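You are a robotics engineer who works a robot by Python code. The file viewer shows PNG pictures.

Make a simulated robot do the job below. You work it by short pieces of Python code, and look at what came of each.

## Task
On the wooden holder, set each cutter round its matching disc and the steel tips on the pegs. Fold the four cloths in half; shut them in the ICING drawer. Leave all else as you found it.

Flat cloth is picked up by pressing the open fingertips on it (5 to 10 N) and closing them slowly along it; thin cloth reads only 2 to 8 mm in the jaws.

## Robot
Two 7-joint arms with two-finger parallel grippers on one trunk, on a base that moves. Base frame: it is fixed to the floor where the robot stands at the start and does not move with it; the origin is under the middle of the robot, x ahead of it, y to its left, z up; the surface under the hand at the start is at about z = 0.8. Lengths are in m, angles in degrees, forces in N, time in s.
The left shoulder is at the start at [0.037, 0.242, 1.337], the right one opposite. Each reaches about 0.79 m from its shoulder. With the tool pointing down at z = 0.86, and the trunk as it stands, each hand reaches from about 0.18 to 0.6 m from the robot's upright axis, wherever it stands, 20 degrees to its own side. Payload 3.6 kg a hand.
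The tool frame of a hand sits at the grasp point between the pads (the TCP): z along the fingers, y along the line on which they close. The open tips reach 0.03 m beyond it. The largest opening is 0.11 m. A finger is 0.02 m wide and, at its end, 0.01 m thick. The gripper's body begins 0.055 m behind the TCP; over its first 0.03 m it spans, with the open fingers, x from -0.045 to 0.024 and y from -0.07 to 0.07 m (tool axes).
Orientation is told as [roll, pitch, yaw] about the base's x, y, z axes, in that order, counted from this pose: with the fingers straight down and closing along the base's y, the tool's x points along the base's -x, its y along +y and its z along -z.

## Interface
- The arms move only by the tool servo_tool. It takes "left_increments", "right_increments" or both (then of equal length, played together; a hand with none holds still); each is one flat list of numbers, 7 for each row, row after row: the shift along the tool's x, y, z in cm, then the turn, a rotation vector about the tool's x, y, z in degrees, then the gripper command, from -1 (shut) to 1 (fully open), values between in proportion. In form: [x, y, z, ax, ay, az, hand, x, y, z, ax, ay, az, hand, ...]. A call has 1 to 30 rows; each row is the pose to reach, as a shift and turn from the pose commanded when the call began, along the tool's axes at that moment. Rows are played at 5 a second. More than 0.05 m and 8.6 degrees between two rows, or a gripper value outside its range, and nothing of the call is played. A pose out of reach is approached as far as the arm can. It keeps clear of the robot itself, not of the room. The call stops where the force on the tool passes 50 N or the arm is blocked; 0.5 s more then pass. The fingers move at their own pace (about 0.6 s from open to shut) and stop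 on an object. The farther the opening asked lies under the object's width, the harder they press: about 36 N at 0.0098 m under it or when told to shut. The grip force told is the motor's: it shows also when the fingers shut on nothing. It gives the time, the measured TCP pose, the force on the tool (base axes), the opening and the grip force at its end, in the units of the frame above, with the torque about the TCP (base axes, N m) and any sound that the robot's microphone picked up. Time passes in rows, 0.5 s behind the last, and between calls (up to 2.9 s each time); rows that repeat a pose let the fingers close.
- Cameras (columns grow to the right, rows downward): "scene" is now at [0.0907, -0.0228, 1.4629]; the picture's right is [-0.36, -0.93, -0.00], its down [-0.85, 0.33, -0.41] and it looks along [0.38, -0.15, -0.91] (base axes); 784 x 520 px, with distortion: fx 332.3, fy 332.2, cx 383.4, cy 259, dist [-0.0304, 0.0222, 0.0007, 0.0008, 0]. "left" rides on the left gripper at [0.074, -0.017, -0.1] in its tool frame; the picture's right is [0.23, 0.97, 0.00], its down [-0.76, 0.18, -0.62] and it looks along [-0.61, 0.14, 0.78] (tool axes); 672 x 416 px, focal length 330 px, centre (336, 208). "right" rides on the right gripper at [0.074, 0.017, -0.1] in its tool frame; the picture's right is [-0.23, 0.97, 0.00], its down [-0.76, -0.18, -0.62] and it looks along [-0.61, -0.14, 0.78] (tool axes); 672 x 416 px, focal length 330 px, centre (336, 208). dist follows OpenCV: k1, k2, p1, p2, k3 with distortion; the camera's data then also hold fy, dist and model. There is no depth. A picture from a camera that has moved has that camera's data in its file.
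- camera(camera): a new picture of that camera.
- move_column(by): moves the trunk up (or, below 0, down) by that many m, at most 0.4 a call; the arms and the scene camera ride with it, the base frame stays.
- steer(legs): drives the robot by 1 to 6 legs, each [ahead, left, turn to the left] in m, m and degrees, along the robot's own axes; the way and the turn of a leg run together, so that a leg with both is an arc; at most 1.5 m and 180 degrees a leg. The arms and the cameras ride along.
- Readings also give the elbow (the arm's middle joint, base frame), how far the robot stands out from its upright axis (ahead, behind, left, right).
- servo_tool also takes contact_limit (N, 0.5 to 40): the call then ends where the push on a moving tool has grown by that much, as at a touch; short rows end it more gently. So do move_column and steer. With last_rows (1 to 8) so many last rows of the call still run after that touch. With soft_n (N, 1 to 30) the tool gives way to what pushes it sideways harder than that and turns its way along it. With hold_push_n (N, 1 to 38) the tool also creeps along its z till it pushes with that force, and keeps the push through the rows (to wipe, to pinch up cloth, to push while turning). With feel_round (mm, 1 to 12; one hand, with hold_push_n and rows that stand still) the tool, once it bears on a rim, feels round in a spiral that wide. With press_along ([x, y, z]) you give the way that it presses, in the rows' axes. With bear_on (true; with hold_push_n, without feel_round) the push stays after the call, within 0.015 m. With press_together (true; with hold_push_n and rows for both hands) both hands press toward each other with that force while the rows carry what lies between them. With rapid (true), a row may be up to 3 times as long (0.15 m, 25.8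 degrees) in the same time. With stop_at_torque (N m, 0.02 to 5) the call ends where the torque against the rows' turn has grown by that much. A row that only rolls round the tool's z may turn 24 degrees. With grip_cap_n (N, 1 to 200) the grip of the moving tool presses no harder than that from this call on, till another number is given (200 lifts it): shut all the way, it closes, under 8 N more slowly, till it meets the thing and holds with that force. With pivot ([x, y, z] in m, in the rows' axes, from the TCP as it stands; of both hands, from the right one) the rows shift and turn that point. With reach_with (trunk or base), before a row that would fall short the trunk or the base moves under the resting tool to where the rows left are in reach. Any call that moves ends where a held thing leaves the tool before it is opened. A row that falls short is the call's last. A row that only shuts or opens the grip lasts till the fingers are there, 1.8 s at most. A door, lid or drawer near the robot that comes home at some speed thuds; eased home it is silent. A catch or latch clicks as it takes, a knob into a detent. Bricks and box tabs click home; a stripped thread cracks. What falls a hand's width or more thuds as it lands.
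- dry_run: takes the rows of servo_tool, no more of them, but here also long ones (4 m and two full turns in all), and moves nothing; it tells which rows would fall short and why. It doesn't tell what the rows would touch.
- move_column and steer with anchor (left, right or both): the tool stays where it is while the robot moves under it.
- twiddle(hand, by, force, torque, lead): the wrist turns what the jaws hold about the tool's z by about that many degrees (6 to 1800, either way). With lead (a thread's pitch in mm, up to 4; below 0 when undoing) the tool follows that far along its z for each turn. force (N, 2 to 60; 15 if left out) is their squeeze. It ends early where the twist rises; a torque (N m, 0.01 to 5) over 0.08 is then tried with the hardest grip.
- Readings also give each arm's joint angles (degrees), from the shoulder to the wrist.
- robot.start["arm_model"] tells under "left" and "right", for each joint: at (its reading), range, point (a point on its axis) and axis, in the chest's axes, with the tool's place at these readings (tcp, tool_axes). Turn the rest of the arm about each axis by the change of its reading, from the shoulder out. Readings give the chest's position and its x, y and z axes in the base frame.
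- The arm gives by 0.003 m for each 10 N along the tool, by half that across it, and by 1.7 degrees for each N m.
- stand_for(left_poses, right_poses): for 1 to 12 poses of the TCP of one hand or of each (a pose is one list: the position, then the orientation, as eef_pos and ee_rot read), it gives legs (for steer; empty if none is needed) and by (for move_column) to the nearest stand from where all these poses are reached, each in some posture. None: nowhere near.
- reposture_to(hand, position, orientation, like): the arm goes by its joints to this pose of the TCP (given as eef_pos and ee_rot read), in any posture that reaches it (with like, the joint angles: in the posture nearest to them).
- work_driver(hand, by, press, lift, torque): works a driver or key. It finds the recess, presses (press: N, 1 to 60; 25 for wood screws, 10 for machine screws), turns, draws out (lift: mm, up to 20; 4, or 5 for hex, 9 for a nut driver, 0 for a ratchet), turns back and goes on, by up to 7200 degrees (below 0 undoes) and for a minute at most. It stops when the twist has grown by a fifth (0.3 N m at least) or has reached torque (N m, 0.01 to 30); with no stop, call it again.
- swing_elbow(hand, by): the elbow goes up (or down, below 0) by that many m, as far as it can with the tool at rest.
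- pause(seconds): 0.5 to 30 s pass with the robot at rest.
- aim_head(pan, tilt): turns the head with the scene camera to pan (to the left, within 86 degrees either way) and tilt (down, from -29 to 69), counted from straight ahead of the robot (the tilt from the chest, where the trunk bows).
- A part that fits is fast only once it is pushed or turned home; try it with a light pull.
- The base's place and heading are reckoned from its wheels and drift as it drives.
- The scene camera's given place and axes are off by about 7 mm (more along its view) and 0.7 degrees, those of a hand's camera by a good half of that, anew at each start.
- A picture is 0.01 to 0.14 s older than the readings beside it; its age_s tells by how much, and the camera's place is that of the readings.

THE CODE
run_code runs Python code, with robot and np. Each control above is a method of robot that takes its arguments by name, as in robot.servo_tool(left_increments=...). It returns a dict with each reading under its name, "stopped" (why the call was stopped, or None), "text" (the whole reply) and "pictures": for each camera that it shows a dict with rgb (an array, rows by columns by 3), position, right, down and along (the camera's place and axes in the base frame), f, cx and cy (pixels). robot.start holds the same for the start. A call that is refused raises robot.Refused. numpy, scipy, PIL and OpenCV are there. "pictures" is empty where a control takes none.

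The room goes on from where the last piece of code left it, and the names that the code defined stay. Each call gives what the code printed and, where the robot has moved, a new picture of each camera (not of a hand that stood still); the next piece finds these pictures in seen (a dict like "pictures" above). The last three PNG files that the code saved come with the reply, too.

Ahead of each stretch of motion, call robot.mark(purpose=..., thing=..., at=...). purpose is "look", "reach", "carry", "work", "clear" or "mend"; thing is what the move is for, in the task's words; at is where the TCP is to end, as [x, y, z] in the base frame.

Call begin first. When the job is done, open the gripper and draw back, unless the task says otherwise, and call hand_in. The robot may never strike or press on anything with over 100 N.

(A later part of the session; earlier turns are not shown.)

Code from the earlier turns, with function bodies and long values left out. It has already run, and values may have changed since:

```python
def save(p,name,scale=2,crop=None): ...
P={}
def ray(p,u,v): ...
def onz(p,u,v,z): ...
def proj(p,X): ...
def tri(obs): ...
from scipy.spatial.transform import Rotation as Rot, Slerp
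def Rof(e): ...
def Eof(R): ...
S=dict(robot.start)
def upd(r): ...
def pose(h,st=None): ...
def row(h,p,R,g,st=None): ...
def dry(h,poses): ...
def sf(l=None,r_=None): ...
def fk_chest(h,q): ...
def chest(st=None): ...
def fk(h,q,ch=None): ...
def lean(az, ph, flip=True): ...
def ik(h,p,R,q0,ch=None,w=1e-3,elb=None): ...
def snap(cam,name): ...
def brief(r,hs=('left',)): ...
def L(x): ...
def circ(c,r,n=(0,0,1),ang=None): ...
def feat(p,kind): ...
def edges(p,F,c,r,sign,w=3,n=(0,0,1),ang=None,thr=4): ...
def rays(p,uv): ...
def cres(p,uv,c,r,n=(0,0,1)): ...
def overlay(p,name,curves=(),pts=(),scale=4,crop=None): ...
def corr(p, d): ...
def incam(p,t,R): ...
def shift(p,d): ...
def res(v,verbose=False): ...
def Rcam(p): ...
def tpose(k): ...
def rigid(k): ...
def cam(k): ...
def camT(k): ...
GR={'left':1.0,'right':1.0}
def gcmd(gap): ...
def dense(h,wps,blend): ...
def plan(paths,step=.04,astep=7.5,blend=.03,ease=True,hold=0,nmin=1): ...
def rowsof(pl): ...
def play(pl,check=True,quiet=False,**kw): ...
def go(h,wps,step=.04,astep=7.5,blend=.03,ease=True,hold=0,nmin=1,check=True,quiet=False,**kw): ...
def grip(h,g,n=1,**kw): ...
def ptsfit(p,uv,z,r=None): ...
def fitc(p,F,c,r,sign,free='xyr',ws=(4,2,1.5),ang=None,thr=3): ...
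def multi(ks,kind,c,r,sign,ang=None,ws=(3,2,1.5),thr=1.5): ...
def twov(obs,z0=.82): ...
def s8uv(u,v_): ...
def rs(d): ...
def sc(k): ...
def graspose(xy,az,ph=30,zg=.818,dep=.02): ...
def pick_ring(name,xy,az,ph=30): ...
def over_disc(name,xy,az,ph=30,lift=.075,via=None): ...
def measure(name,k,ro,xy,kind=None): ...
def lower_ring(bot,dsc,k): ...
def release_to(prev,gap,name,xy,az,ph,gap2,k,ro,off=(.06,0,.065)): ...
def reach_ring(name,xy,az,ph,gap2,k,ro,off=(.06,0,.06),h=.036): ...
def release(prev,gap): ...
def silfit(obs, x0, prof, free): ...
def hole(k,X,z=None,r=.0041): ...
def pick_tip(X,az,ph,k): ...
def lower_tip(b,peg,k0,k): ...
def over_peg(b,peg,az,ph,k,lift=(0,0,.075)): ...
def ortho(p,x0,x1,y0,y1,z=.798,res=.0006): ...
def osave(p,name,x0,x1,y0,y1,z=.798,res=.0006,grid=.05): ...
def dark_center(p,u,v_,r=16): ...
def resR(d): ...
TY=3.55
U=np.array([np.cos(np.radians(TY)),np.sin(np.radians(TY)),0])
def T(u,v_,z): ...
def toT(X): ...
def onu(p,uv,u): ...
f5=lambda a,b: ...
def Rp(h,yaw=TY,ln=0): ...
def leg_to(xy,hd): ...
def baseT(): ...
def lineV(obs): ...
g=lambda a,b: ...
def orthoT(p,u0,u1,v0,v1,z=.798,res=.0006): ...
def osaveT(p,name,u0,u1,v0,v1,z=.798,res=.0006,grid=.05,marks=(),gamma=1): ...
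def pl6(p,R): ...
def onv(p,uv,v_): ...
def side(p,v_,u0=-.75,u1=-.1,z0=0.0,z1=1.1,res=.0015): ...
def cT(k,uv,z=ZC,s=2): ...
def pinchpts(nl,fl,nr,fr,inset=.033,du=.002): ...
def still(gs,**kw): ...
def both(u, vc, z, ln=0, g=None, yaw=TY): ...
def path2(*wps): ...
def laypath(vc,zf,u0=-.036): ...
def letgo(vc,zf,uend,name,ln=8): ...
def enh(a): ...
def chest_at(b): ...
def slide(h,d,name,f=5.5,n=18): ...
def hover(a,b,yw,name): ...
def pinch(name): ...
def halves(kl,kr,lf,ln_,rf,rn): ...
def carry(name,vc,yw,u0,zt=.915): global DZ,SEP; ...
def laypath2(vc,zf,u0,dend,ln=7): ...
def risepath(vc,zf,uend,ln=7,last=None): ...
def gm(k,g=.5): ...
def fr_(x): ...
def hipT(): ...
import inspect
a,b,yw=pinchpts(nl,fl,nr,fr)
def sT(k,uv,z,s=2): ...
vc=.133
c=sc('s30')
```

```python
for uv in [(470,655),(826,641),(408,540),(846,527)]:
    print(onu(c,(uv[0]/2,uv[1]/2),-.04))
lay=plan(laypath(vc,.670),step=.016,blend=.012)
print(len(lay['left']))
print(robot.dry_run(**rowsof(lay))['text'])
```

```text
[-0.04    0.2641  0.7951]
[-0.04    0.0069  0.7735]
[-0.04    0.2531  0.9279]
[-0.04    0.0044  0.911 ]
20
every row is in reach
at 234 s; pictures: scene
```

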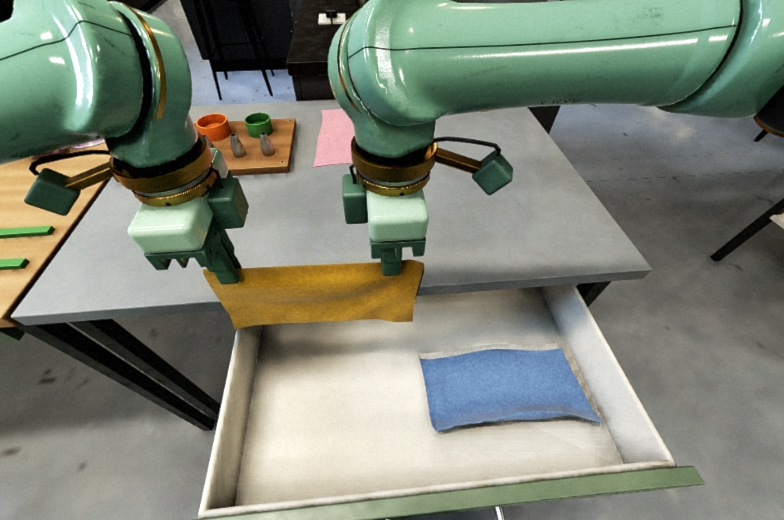

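```python
print({k:S[k] for k in S if 'chest' in k})
print(robot.start['arm_model']['right'])
print('pink',cT('l50',(1307,239)),cT('r17',(63,289),.8025), sT('s30',(627,333),.7995), sT('s30',(644,220),.7995), sT('s29',(858,324),.7995), sT('s29',(832,215),.7995))
print('holder',sT('s30',(577,344),.80),sT('s30',(592,237),.815))
```

```text
{'chest position': [-0.1799, -0.1093, 1.0884], 'chest axes': [[0.9665, 0.0582, -0.2501], [-0.0601, 0.9982, 0.0], [0.2497, 0.015, 0.9682]]}
{'at': [45.99, 65.11, -82.42, 85.78, 87.96, -63.65, 42.43], 'range': [[-66.0, 170.0], [-23.0, 147.0], [-147.0, 147.0], [2.0, 144.0], [-164.0, 164.0], [-164.0, 164.0], [-172.0, 172.0]], 'point': [[0.0195, -0.1734, 0.0003], [0.0195, -0.2414, 0.0003], [0.0478, -0.3263, -0.027], [0.1355, -0.5123, -0.1063], [0.2127, -0.5074, -0.1643], [0.3613, -0.439, -0.2719], [0.3639, -0.4393, -0.3269]], 'axis': [[0.0, -1.0, 0.0002], [-0.6945, -0.0002, -0.7195], [0.3028, -0.9072, -0.2921], [0.6023, -0.0554, 0.7964], [0.7589, 0.3492, -0.5497], [0.6125, -0.6366, -0.4687], [0.047, -0.005, -0.9989]], 'slides': [False, False, False, False, False, False, False], 'tcp': [0.3702, -0.44, -0.4617], 'tool_axes': [[-0.9989, -0.0086, -0.047], [-0.0083, 1.0, -0.0054], [0.047, -0.005, -0.9989]]}
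pink [0.3271 0.1681] [ 0.3236 -0.0819] [0.3318 0.1677] [0.5834 0.1566] [ 0.3251 -0.0809] [ 0.5736 -0.0913]
holder [0.3166 0.2192] [0.5143 0.216 ]
at 234 s; pictures: none, as the robot has not moved
```

```python
vc=.131
robot.mark(purpose='carry',thing='yellow cloth',at=L(T(-.16,vc+.092,.712)))
r=play(plan(laypath(vc,.670),step=.016,blend=.012))
snap('scene','s31'); save(P['s31'],'a.png',2)
```

```text
t=238.7 stopped=None
 left pos [0.0397, 0.0453, 0.7117] rot [8.0, -0.2, -86.6] F [0.1, -1.0, 0.1] T [-0.08, 0.0, -0.01] gap 0.0027 gf 5.1
   q [55.0, 42.3, -85.4, 136.4, 74.9, -116.8, 38.7] elbow [-0.0229, 0.3311, 0.895]
 right pos [0.0515, -0.1391, 0.7148] rot [-8.0, -0.1, 93.8] F [0.4, 2.2, 0.2] T [-0.08, 0.08, -0.01] gap 0.0023 gf 30.8
   q [85.0, 17.0, -113.0, 126.2, 81.0, -99.9, 57.7] elbow [0.1421, -0.3971, 0.9711]
  left joints allow a turn about the tool's z of: [220.0, -180.0] | right joints allow a turn about the tool's z of: [110.0, -250.0] | stops so far: 1
at 239 s; pictures: scene, right, left, a.png
```

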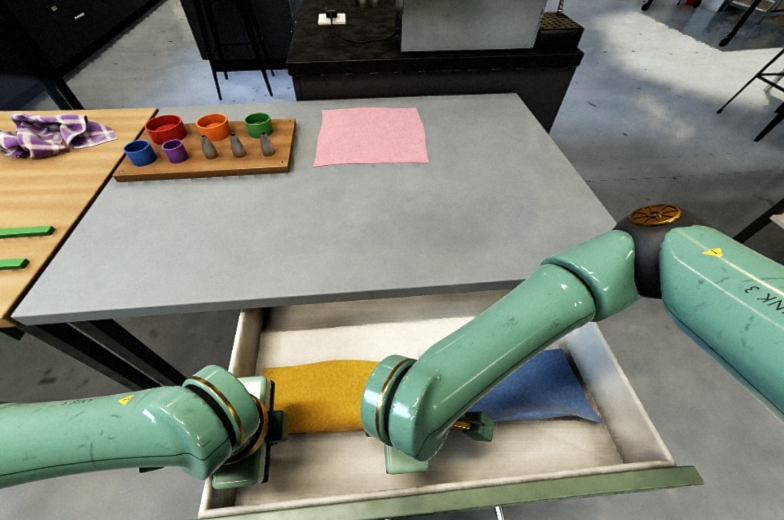

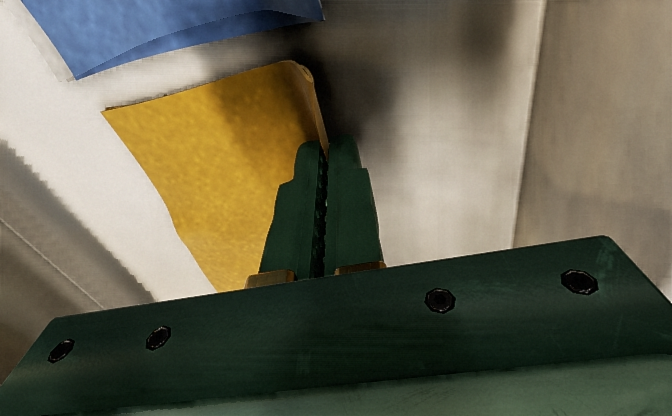

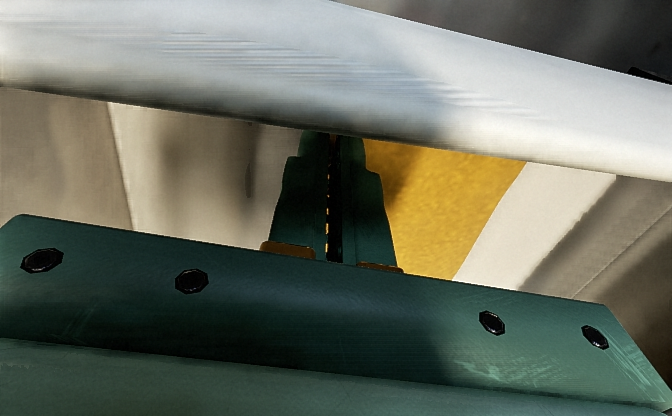

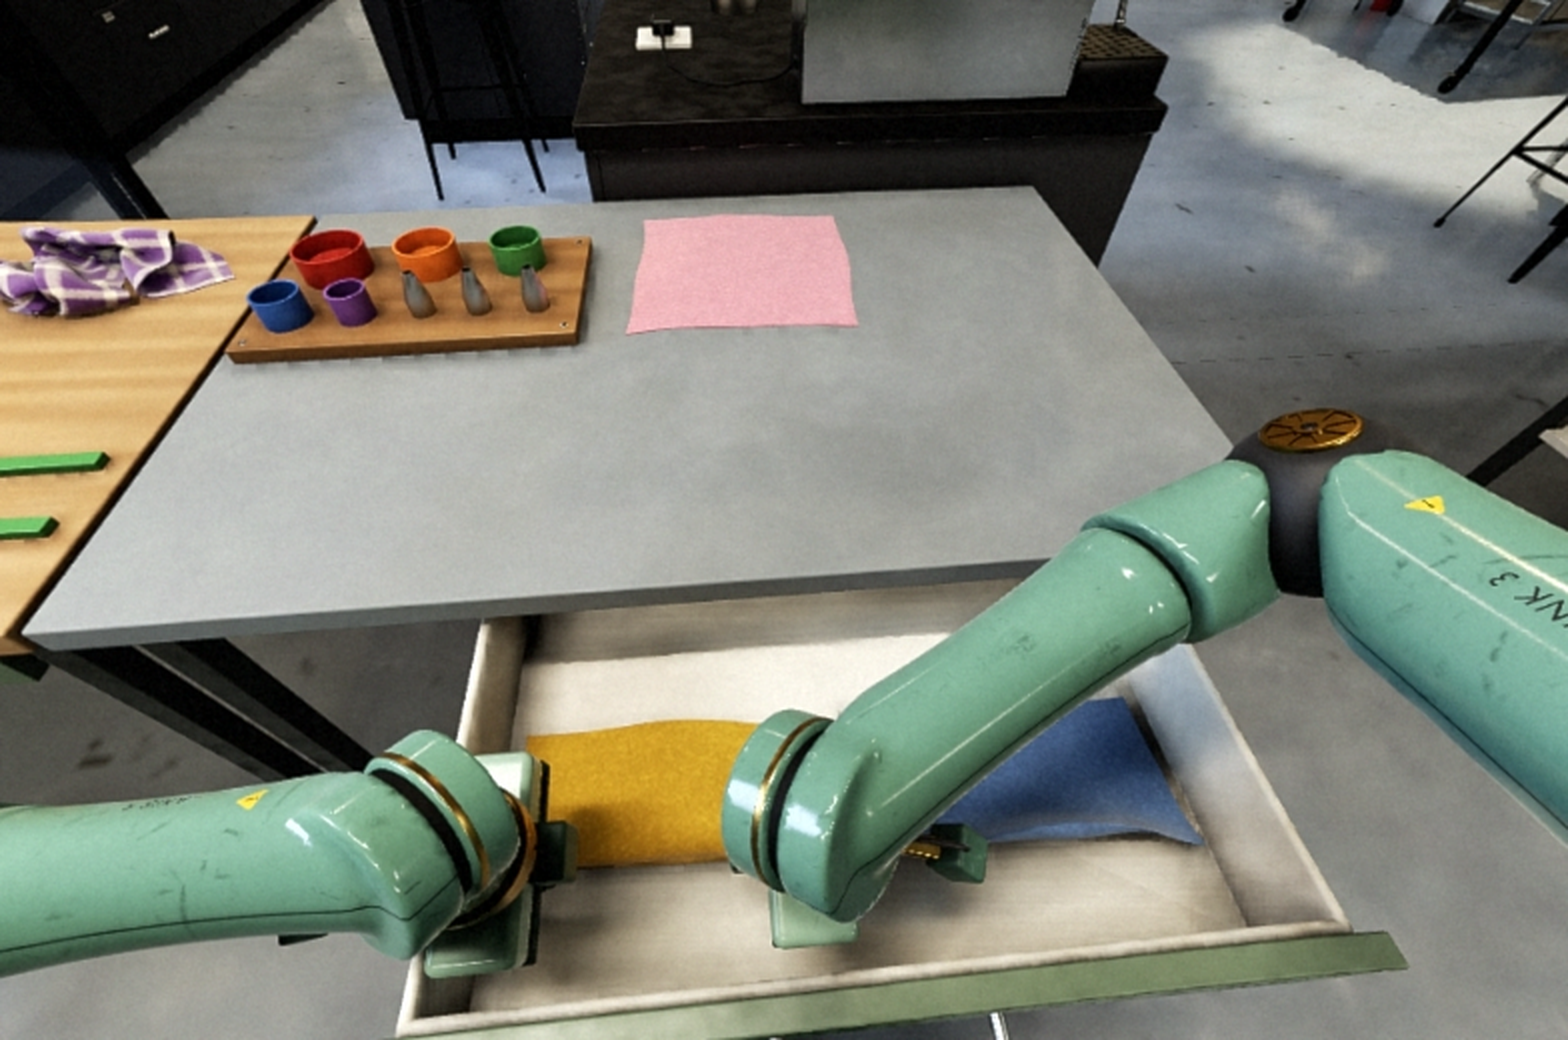

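```python
for uv in [(627,333),(660,329),(700,326),(740,326),(800,324),(830,324),(858,324)]: print(sT('s31',uv,.7995))
def tipp(u,v,z,az,ph,g=None):
    R=lean(TY+az,ph); return (T(u,v,z)-.03*R[:,2],R,g)
def swd(h,p,R,b):
    c,Rc=chest_at(b); sh=c+Rc@[.0195,.2414 if h=='left' else -.2414,0]; return np.linalg.norm(p-.19*R[:,2]-sh)
for ph in (44,48,52):
  for b,z in ((.25,.806),(.25,.846),(.29,.806)):
    print(ph,b,z,round(swd('left',*tipp(.353,.135,z,-14,ph)[:2],b),3),round(swd('right',*tipp(.349,-.05,z,9,ph)[:2],b),3))
print(chest_at(.25)[0],S['chest position'])
```

```text
[0.3318 0.1679]
[0.3357 0.1327]
[0.3371 0.0897]
[0.333  0.0466]
[ 0.3307 -0.0183]
[ 0.3277 -0.0507]
[ 0.325  -0.0809]
44 0.25 0.806 0.613 0.593
44 0.25 0.846 0.606 0.586
44 0.29 0.806 0.59 0.57
48 0.25 0.806 0.605 0.585
48 0.25 0.846 0.598 0.577
48 0.29 0.806 0.581 0.561
52 0.25 0.806 0.598 0.578
52 0.25 0.846 0.59 0.57
52 0.29 0.806 0.574 0.553
[-0.183  -0.1101  1.0904] [-0.18, -0.1092, 1.0885]
at 239 s; pictures: none, as the robot has not moved
```

```python
rp=risepath(vc,.670,-.16,ln=8,last=both(-.055,vc-.005,.865,0,gcmd(.02)))
def mid(h,u,v,z,f,Rend,g):
    R0_=Rp(h,TY); rv=Rot.from_matrix(Rend@R0_.T).as_rotvec(); R=Rot.from_rotvec(rv*f).as_matrix()@R0_
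    return (T(u,v,z)-.03*R[:,2],R,g)
HL=tipp(.318,.138,.875,-14,48,-1.); HR=tipp(.318,-.05,.878,9,48,-1.)
reach={'left':[mid('left',.10,.185,.885,.45,HL[1],-1.),HL],'right':[mid('right',.10,-.005,.888,.45,HR[1],-1.),HR]}
full={h:rp[h]+reach[h] for h in rp}
pl=plan(full,step=.03,blend=.02); print(len(pl['left']))
sub={h:w[1::2][:29]+[w[-1]] for h,w in pl.items()}
print(robot.dry_run(**rowsof(sub))['text'])
```

```text
24
every row is in reach
at 239 s; pictures: scene
```

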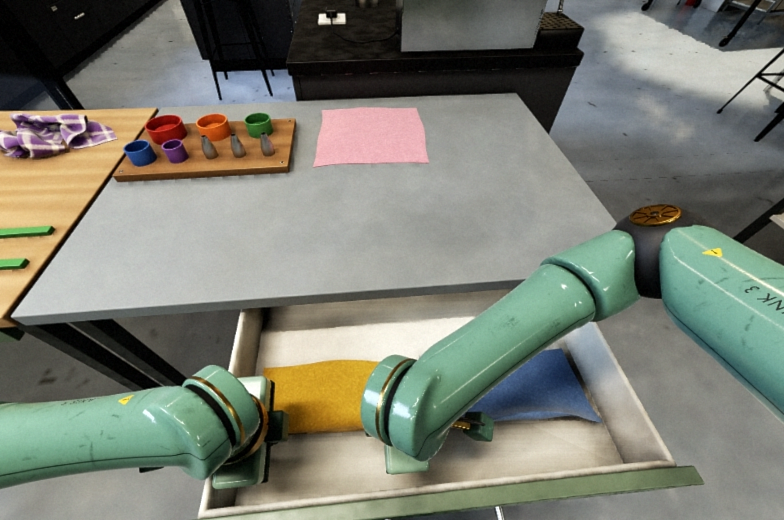

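```python
letgo(vc,.670,-.16,'yellow cloth')
rp=risepath(vc,.670,-.16,ln=8,last=both(-.055,vc-.005,.865,0,gcmd(.02)))
r=play(plan(rp,step=.025,blend=.015))
snap('scene','s32'); snap('left','l53'); snap('right','r20'); save(P['s32'],'a.png',2)
```

```text
t=242.0 stopped=None
 left pos [0.1479, 0.0465, 0.8954] rot [-0.1, -0.1, -86.6] F [-0.2, 0.2, -0.1] T [-0.04, -0.03, -0.01] gap 0.0192 gf 0.1
   q [91.3, 38.5, -75.0, 123.7, 129.8, -126.2, 38.0] elbow [0.0699, 0.3199, 1.0321]
 right pos [0.1597, -0.1375, 0.8977] rot [0.2, 0.2, 93.6] F [0.3, 0.6, -0.4] T [-0.07, 0.02, 0.0] gap 0.0192 gf 0.0
   q [109.3, 22.9, -94.4, 114.8, 125.8, -104.0, 34.1] elbow [0.1559, -0.426, 1.108]
  left joints allow a turn about the tool's z of: [230.0, -180.0] | right joints allow a turn about the tool's z of: [190.0, -240.0] | stops so far: 1
at 242 s; pictures: scene, right, left, a.png
```

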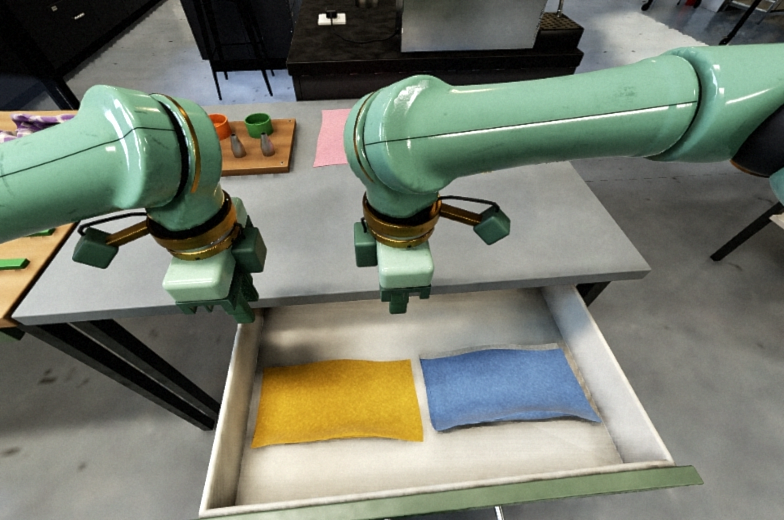

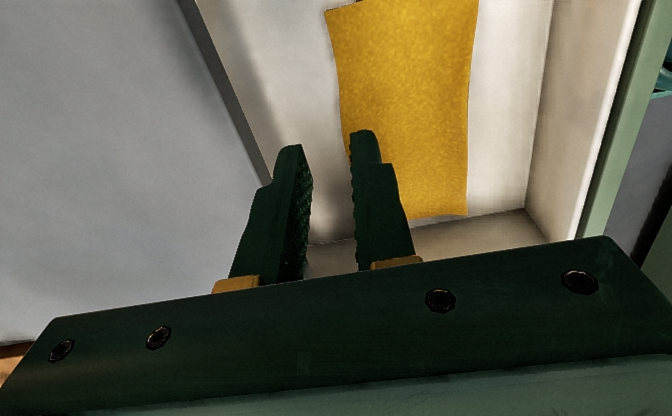

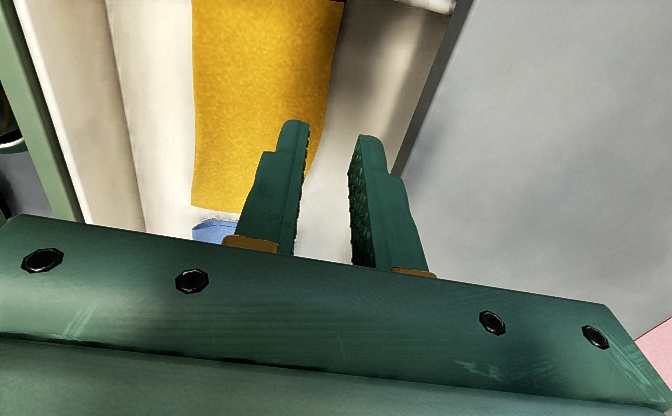

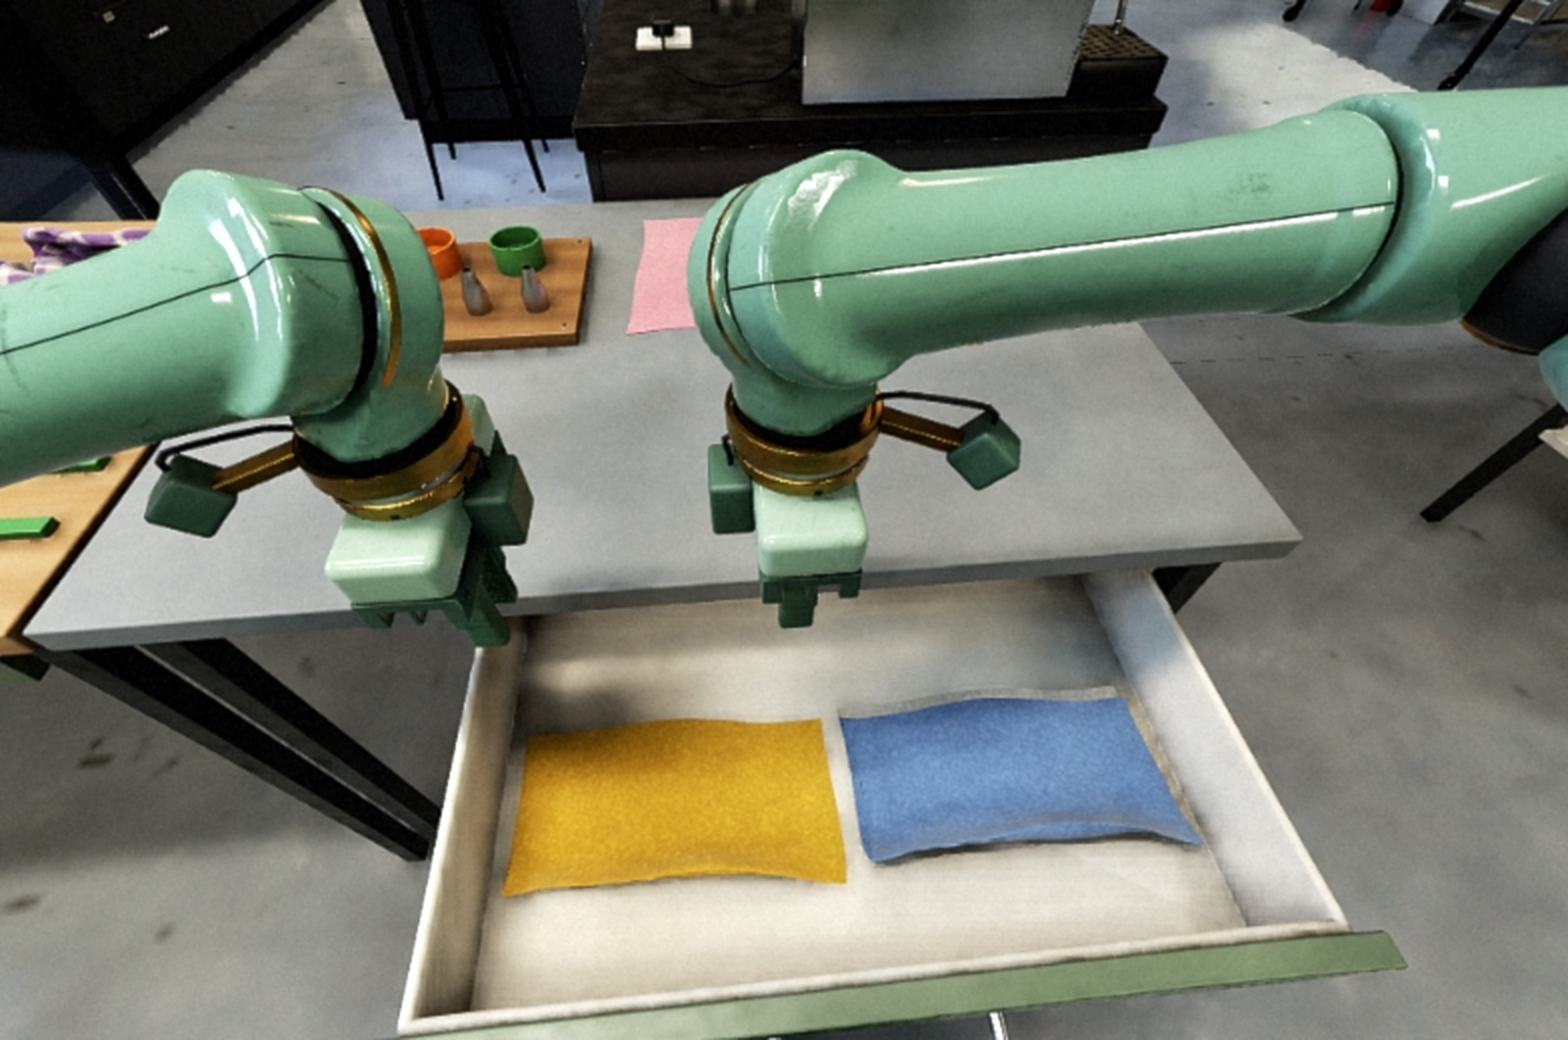

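```python
robot.mark(purpose='reach',thing='pink cloth',at=L(tipp(.353,.135,.806,-14,48)[0]))
r=play(plan(reach,step=.04,blend=.05))
if not r['stopped']:
    r=robot.move_column(by=-.042); brief(r,('left','right')); print(r['text'][:400])
snap('scene','s33'); snap('left','l54'); snap('right','r21'); save(P['l54'],'a.png',2); save(P['r21'],'b.png',2)
for h in GR: print(h,toT(pose(h)[0]+.03*pose(h)[1][:,2]))
```

```text
t=245.9 stopped=None
 left pos [0.5044, -0.0055, 0.8965] rot [-0.2, 48.1, 169.4] F [-0.6, -0.1, 0.3] T [-0.02, -0.03, -0.01] gap 0.0 gf 28.1
   q [86.1, 9.3, -63.8, 56.9, 55.4, -65.8, -128.7] elbow [0.1218, 0.1762, 0.9971]
 right pos [0.516, -0.2044, 0.9002] rot [-0.1, 48.2, -167.6] F [0.7, 3.1, 2.1] T [-0.32, 0.25, -0.27] gap 0.0 gf 27.9
   q [93.5, 21.7, -80.4, 64.5, 63.7, -60.3, -120.0] elbow [0.1538, -0.4199, 1.031]
  left joints allow a turn about the tool's z of: [50.0, -340.0] | right joints allow a turn about the tool's z of: [350.0, -60.0] | stops so far: 1
t=247.0 stopped=None
 left pos [0.5038, -0.0065, 0.8564] rot [0.0, 48.2, 169.6] F [-0.4, 0.4, -0.2] T [-0.06, -0.06, -0.06] gap 0.0 gf 28.0
   q [85.7, 11.2, -60.2, 64.8, 53.2, -71.4, -125.2] elbow [0.1341, 0.1882, 0.938]
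 right pos [0.5154, -0.2035, 0.8586] rot [-0.2, 48.2, -167.7] F [0.7, 3.2, 2.3] T [-0.32, 0.28, -0.28] gap 0.0 gf 27.8
   q [89.6, 23.0, -69.0, 71.5, 58.8, -68.9, -119.1] elbow [0.1631, -0.428, 0.959]
  stops so far: 1
clock: 247.0
left_eef_pos: [0.5038, -0.0065, 0.8564]
left_ee_rot: [0.0, 48.2, 169.6]
left_force: [-0.4, 0.4, -0.2]
left_torque: [-0.06, -0.06, -0.06]
left_finger_gap: 0.0
left_gripper_force: 28.0
left_joint angles: [85.7, 11.2, -60.2, 64.8, 53.2, -71.4, -125.2]
left_elbow: [0.1341, 0.1882, 0.938]
right_eef_pos: [0.5154, -0.2035, 0.8586]
right_ee_rot: [-0.2, 48.2, -167.7]
right_force: [0.7, 3.2, 2.
left [0.3182 0.138  0.8364]
right [ 0.3179 -0.0504  0.8386]
at 247 s; pictures: scene, right, left, a.png, b.png
```

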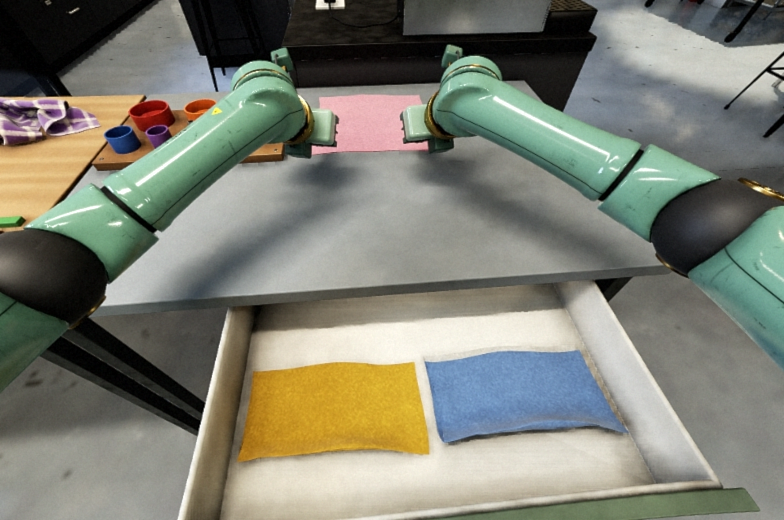

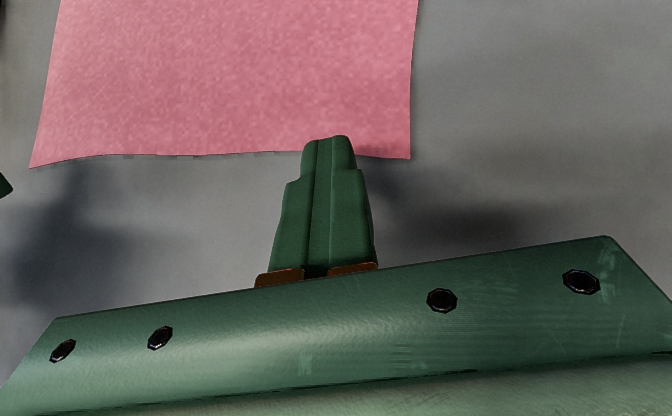

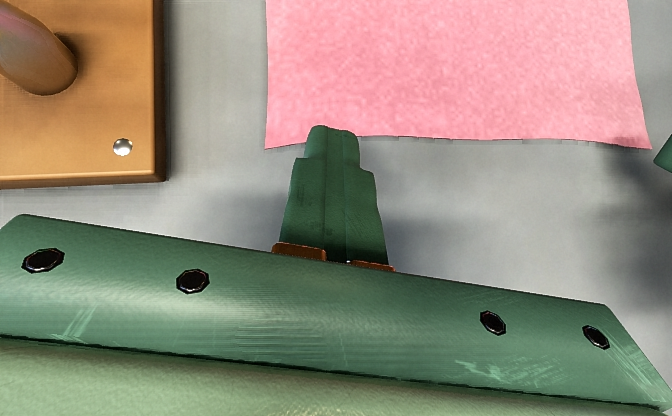

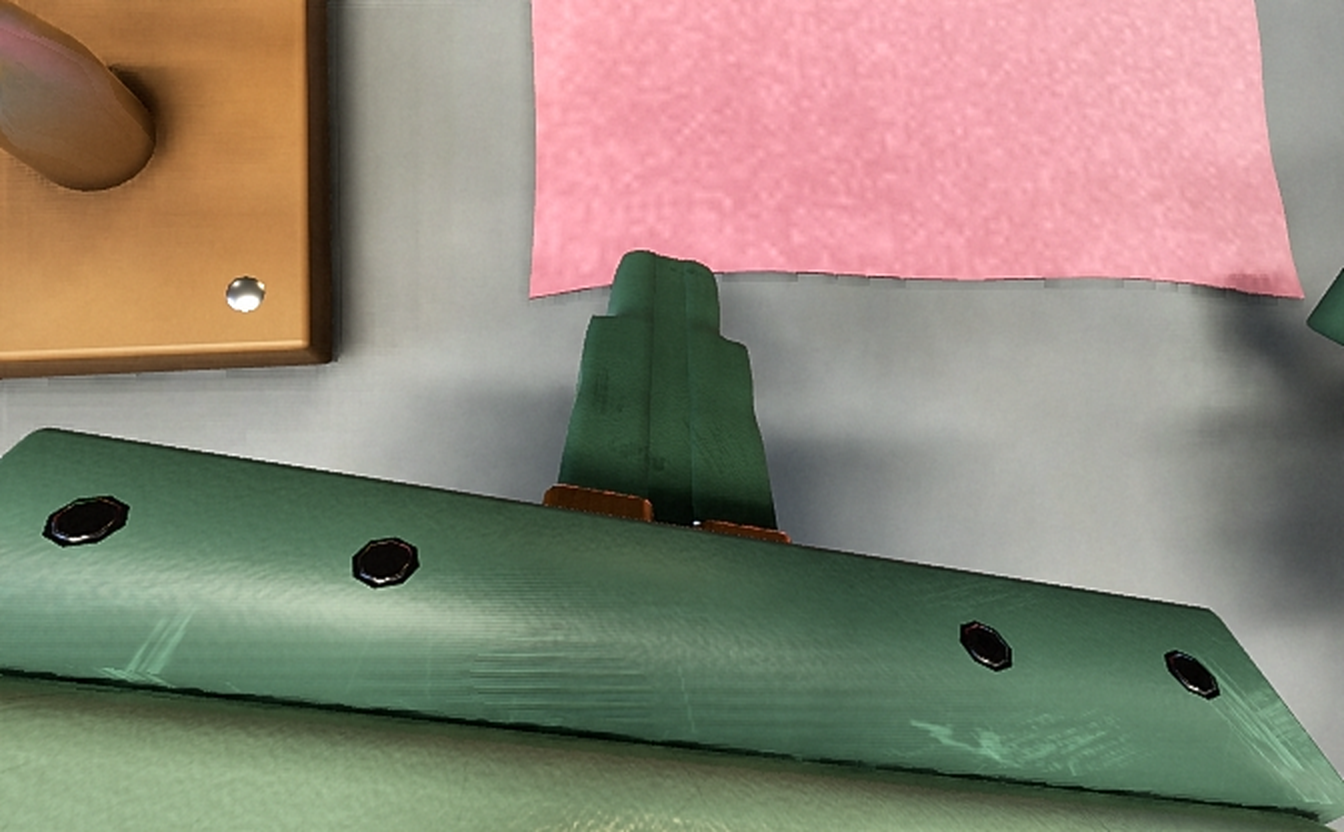

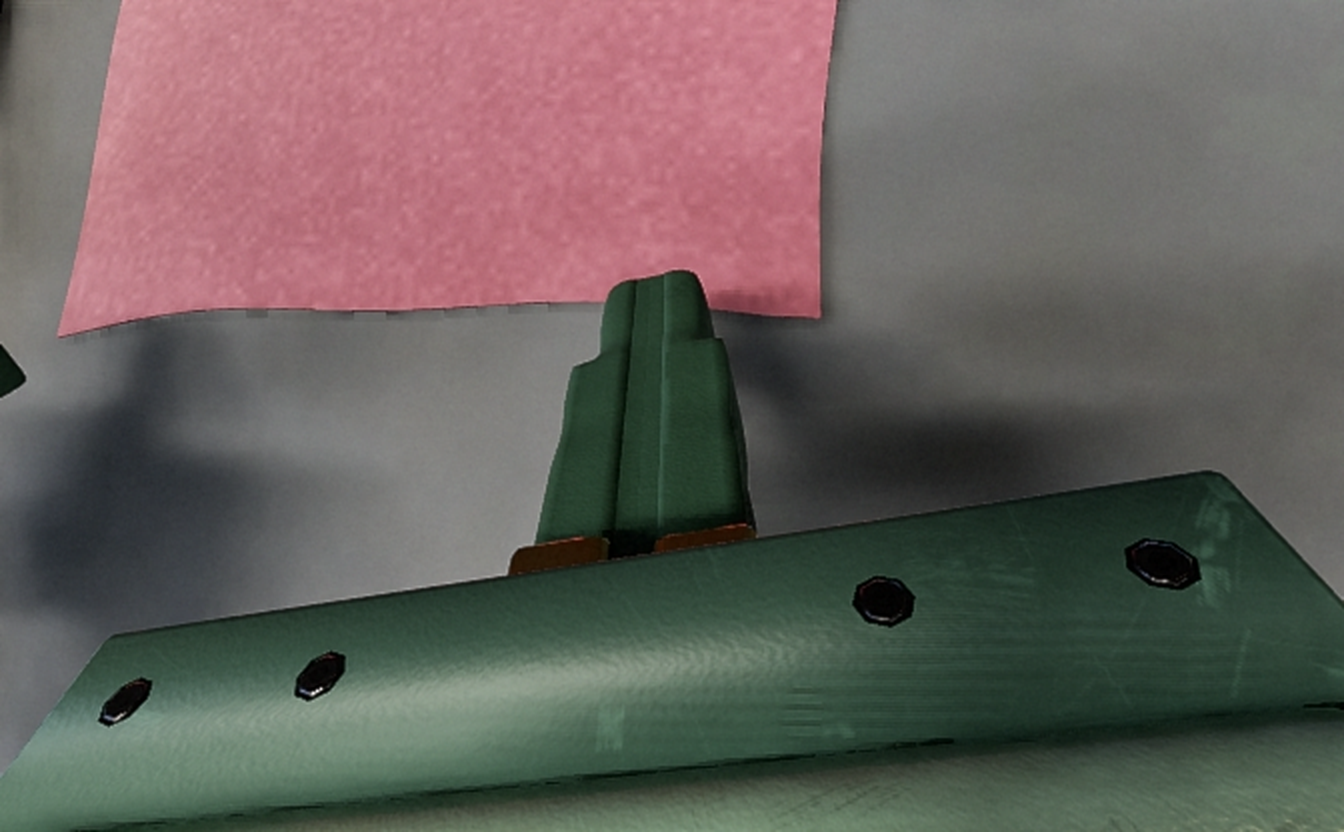

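```python
print([cT('l54',uv) for uv in [(529,298),(610,286),(720,272),(1000,279),(1200,283),(1303,298)]])
print([cT('r21',uv,.8025) for uv in [(57,338),(210,310),(400,310),(600,302),(715,312),(820,318)]])
CLp=tipp(.358,.132,.809,-14,48); CRp=tipp(.354,-.048,.812,9,48)
app={'left':[tipp(.350,.133,.826,-14,48),CLp],'right':[tipp(.347,-.048,.829,9,48),CRp]}
test={h:[(app[h][0][0],app[h][0][1],-1.),(app[h][1][0],app[h][1][1],-1.),(app[h][1][0]-[0,0,.008],app[h][1][1],-1.)]+[(app[h][1][0]-[0,0,.005]-d*U,app[h][1][1],-1.) for d in (.05,.1,.15,.2,.25,.29)] for h in app}
print(robot.dry_run(**rowsof(test))['text'])
print([pose(h)[1].T@[0,0,-1.] for h in GR])
```

```text
[array([0.3321, 0.1657]), array([0.3347, 0.1443]), array([0.3379, 0.1136]), array([0.3336, 0.0274]), array([ 0.3303, -0.0433]), array([ 0.3241, -0.082 ])]
[array([0.3321, 0.1555]), array([0.3386, 0.0993]), array([0.3353, 0.0345]), array([ 0.3345, -0.0263]), array([ 0.3299, -0.0584]), array([ 0.3269, -0.086 ])]
every row is in reach
[array([-0.7455,  0.    ,  0.6665]), array([-0.7455,  0.0023,  0.6665])]
at 247 s; pictures: scene
```

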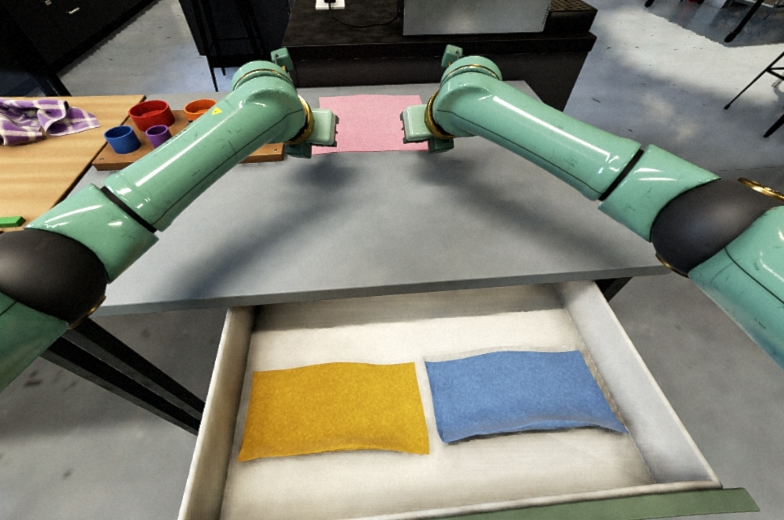

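```python
CLp=tipp(.361,.132,.809,-14,48); CRp=tipp(.357,-.048,.812,9,48)
app={'left':[tipp(.353,.133,.826,-14,48),CLp],'right':[tipp(.350,-.048,.829,9,48),CRp]}
for h in app:
    q=np.array(S[h+'_joint angles'])
    for d in (0,.05,.1,.15,.2,.25,.29):
        q,e1,e2,el=ik(h,app[h][1][0]-d*U,app[h][1][1],q)
        print(h,d,np.round(q),round(e1,4),toT(el))
test={h:[(app[h][0][0],app[h][0][1],-1.),(app[h][1][0],app[h][1][1],-1.),(app[h][1][0]-[0,0,.008],app[h][1][1],-1.)]+[(app[h][1][0]-[0,0,.005]-d*U,app[h][1][1],-1.) for d in (.05,.1,.15,.2,.25,.29)] for h in app}
print(robot.dry_run(**rowsof(test))['text'])
```

```text
left 0 [  90.    1.  -61.   39.   53.  -56. -140.] 0.0 [-0.0537  0.3066  0.9575]
left 0.05 [  83.   11.  -61.   65.   50.  -69. -124.] 0.0 [-0.0665  0.3582  0.9234]
left 0.1 [  78.   16.  -61.   82.   49.  -80. -114.] 0.0 [-0.0815  0.3885  0.902 ]
left 0.15 [  74.   20.  -61.   96.   50.  -89. -105.] 0.0 [-0.0965  0.4095  0.8852]
left 0.2 [ 70.  23. -61. 108.  50. -98. -97.] 0.0 [-0.1111  0.4237  0.8706]
left 0.25 [  66.   25.  -61.  119.   51. -107.  -90.] 0.0 [-0.1255  0.4318  0.856 ]
left 0.29 [  63.   25.  -62.  127.   52. -116.  -83.] 0.0 [-0.1373  0.4334  0.8431]
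right 0 [  90.   15.  -70.   53.   58.  -58. -131.] 0.0 [-0.0583 -0.2128  0.96  ]
right 0.05 [  87.   24.  -70.   74.   55.  -68. -117.] 0.0 [-0.0759 -0.2595  0.9439]
right 0.1 [  83.   30.  -70.   90.   54.  -76. -107.] 0.0 [-0.0934 -0.2914  0.9338]
right 0.15 [ 81.  35. -70. 103.  54. -83. -98.] 0.0 [-0.1102 -0.3155  0.9267]
right 0.2 [ 78.  39. -70. 115.  54. -91. -90.] 0.0 [-0.1257 -0.3337  0.9212]
right 0.25 [ 75.  42. -71. 126.  55. -99. -82.] 0.0 [-0.1394 -0.3469  0.9157]
right 0.29 [  73.   44.  -72.  134.   55. -106.  -75.] 0.0 [-0.1488 -0.3537  0.9104]
every row is in reach
at 247 s; pictures: scene
```

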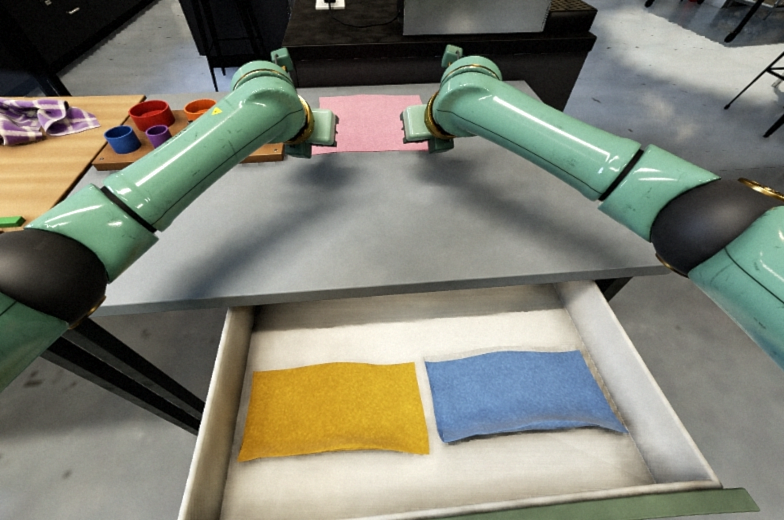

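```python
r=play(plan(app,step=.016,blend=.01))
dd={'left':-.291*U,'right':-.284*U}
t={h:pose(h) for h in GR}
robot.mark(purpose='work',thing='pink cloth',at=L(t['left'][0]+dd['left']))
n=18; s_=np.linspace(0,1,n+1)[1:]; s_=np.clip(s_-np.sin(2*np.pi*s_)/(2*np.pi)*.7,0,1)
wp={h:[(t[h][0],t[h][1],-1.)]*5+[(t[h][0]+dd[h]*x,t[h][1],-1.) for x in s_] for h in GR}
if not r['stopped']:
    r=play(wp,hold_push_n=6.5,press_along=L(t['left'][1].T@[0,0,-1.]))
snap('scene','s34'); snap('left','l55'); snap('right','r22'); save(P['s34'],'a.png',2)
for h in GR: print(h,toT(pose(h)[0]+.03*pose(h)[1][:,2]))
```

```text
t=248.7 stopped=None
 left pos [0.5472, -0.0094, 0.8279] rot [-0.1, 48.2, 169.5] F [-0.6, -0.1, 0.5] T [-0.02, -0.04, -0.02] gap 0.0 gf 27.9
   q [89.2, 1.8, -61.1, 40.5, 52.6, -56.2, -139.0] elbow [0.1441, 0.1371, 0.9558]
 right pos [0.5543, -0.1988, 0.8312] rot [-0.2, 48.1, -167.7] F [0.4, 3.1, 2.0] T [-0.31, 0.23, -0.27] gap 0.0 gf 28.3
   q [90.3, 15.2, -69.5, 53.1, 58.1, -58.1, -130.2] elbow [0.1721, -0.386, 0.959]
  left joints allow a turn about the tool's z of: [40.0, -340.0] | right joints allow a turn about the tool's z of: [350.0, -50.0] | stops so far: 1
t=253.7 stopped=None
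 left pos [0.2581, -0.0276, 0.8265] rot [0.3, 48.7, 169.8] F [4.0, -0.6, 6.9] T [-0.04, -0.31, 0.01] gap 0.0 gf 28.1
   q [63.4, 25.9, -63.6, 127.3, 51.1, -113.9, -82.7] elbow [0.054, 0.2601, 0.8462]
 right pos [0.2719, -0.2165, 0.8297] rot [0.0, 48.6, -167.5] F [3.6, 4.8, 6.1] T [-0.26, 0.11, -0.26] gap 0.0 gf 28.4
   q [72.7, 43.4, -71.4, 133.3, 53.8, -104.5, -76.3] elbow [0.0899, -0.53, 0.908]
  left joints allow a turn about the tool's z of: [150.0, -150.0] | right joints allow a turn about the tool's z of: [240.0, -140.0] | stops so far: 1
left [0.0718 0.1321 0.8067]
right [ 0.0742 -0.0483  0.8099]
at 254 s; pictures: scene, right, left, a.png
```

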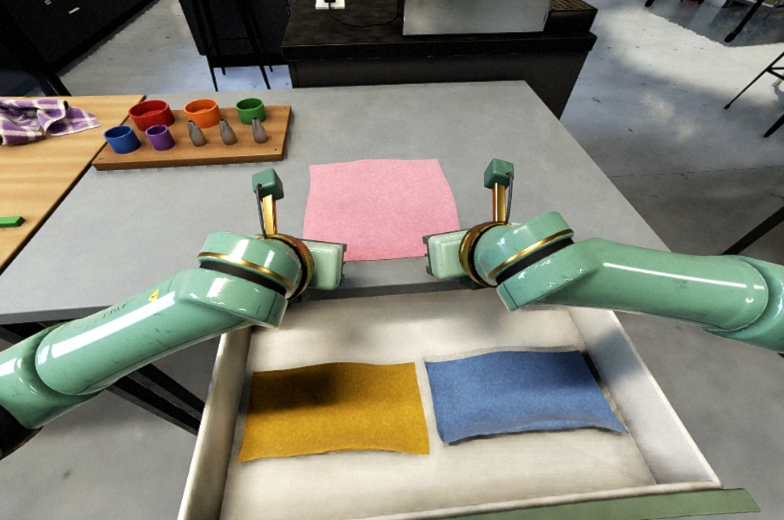

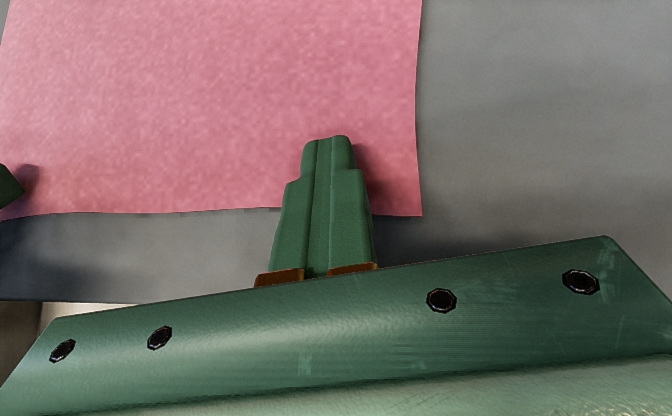

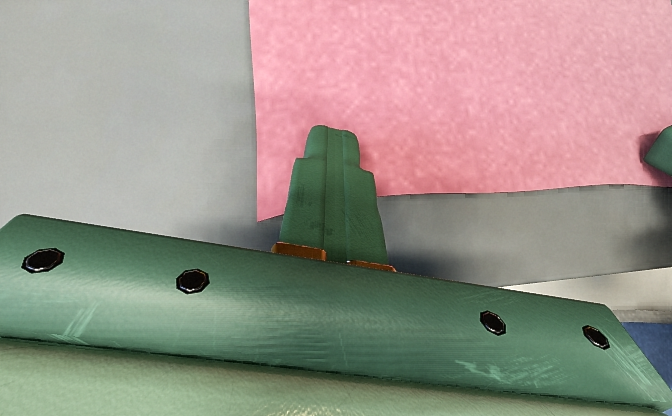

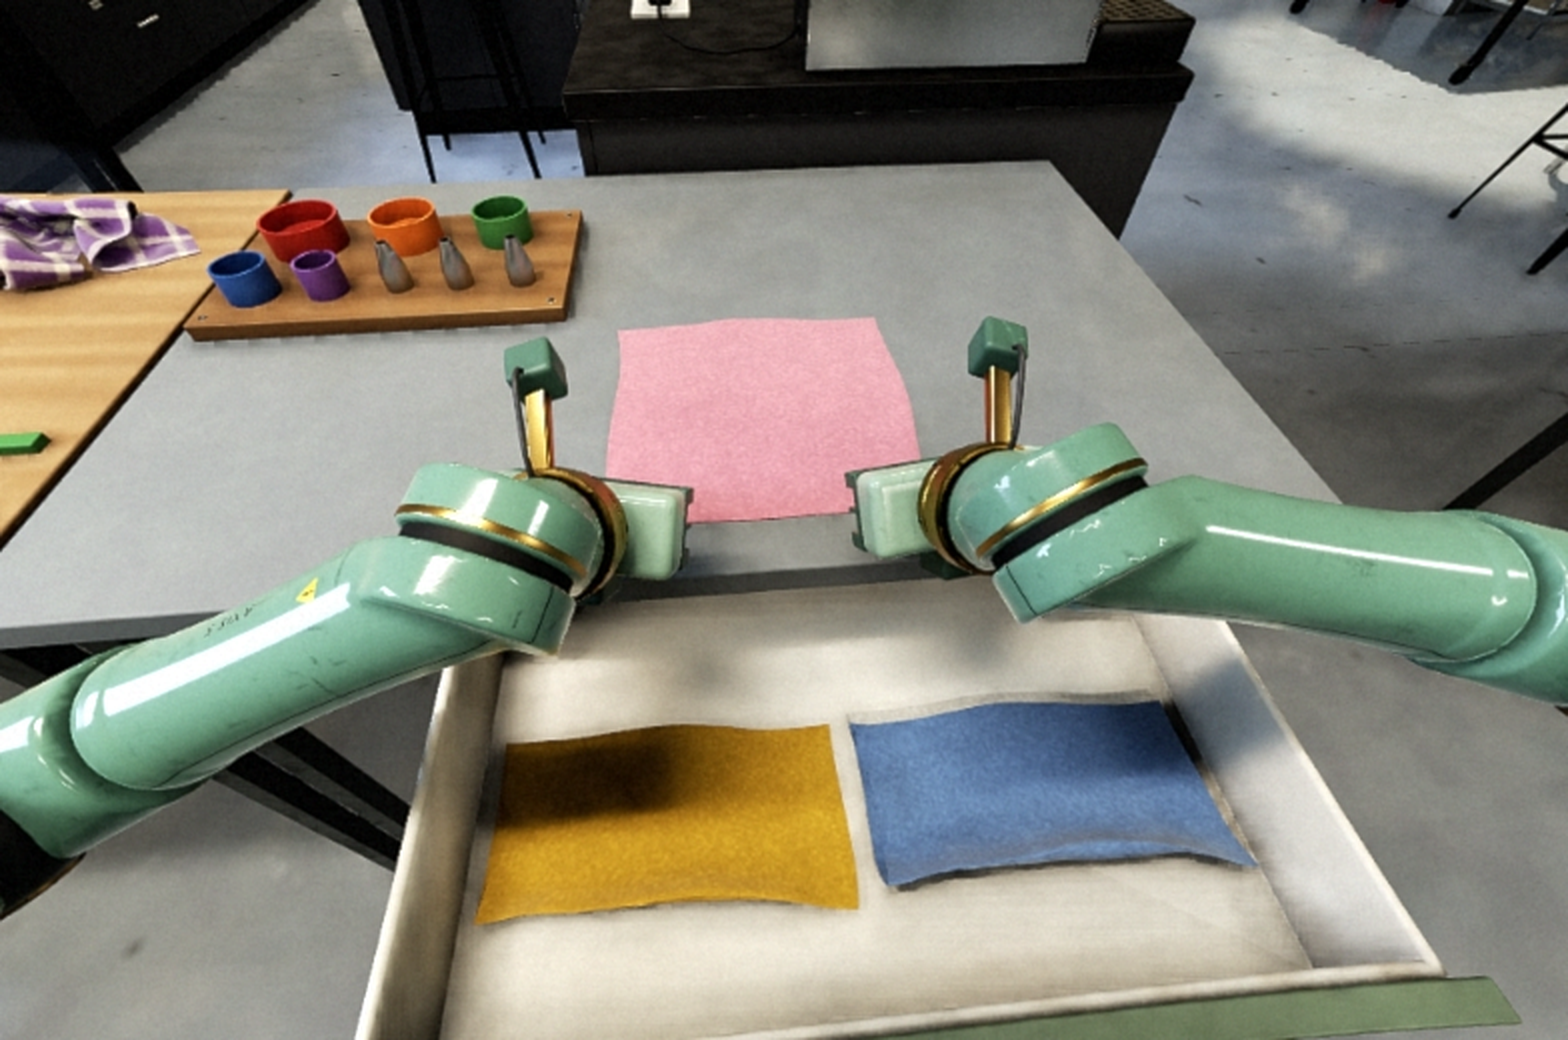

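```python
nl=cT('l55',(257,221),s=1); nr=cT('r22',(422,216),.8025,s=1); fl=sT('s34',(618,331),.7995); fr=sT('s34',(875,318),.7995)
print(nl,fl,nr,fr); a,b,yw=pinchpts(nl,fl,nr,fr); print(a,b,yw)
robot.mark(purpose='clear',thing='pink cloth',at=L(pose('left')[0]+[0,0,.042]))
r=robot.move_column(by=.042); brief(r,('left','right'))
if not r['stopped']:
    robot.mark(purpose='reach',thing='pink cloth',at=L(T(*a,.83)))
    r=play(plan({'left':[(T(a[0]-.005,a[1],.872),Rp('left',yw),gcmd(.05))],'right':[(T(b[0]-.005,b[1],.875),Rp('right',yw),gcmd(.05))]},step=.025,blend=.015))
snap('scene','s35'); snap('left','l56'); snap('right','r23'); save(P['l56'],'a.png',2); save(P['r23'],'b.png',2)
```

```text
[0.0444 0.1639] [0.2948 0.1667] [ 0.0495 -0.0864] [ 0.2931 -0.0829]
[0.1718 0.1323] [ 0.1731 -0.0517] 3.937428367826261
t=254.8 stopped=None
 left pos [0.2565, -0.0276, 0.865] rot [0.3, 48.2, 169.9] F [-1.0, 0.0, -0.2] T [-0.05, -0.11, -0.01] gap 0.0 gf 27.8
   q [67.9, 28.3, -70.3, 123.9, 52.2, -107.5, -80.2] elbow [0.0529, 0.2709, 0.9201]
 right pos [0.2712, -0.2174, 0.8694] rot [0.1, 48.1, -167.5] F [0.6, 3.1, 2.1] T [-0.31, 0.24, -0.26] gap 0.0 gf 28.0
   q [70.3, 42.7, -70.8, 129.6, 53.7, -101.4, -79.5] elbow [0.075, -0.528, 0.952]
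  stops so far: 1
t=258.8 stopped=None
 left pos [0.3756, -0.0262, 0.872] rot [-0.2, 0.4, -86.3] F [0.0, 0.1, -0.2] T [-0.03, -0.03, 0.0] gap 0.05 gf 0.0
   q [85.5, -4.5, -44.5, 46.4, 92.6, -135.4, -3.4] elbow [0.126, 0.1069, 1.0031]
 right pos [0.3874, -0.2081, 0.8756] rot [0.3, 0.0, 93.8] F [0.2, 0.5, -0.2] T [-0.06, 0.02, 0.0] gap 0.05 gf 0.0
   q [89.4, 13.3, -61.4, 58.1, 110.1, -128.6, -6.0] elbow [0.1579, -0.3781, 1.0171]
  left joints allow a turn about the tool's z of: [160.0, -170.0] | right joints allow a turn about the tool's z of: [190.0, -170.0] | stops so far: 1
at 259 s; pictures: scene, right, left, a.png, b.png
```

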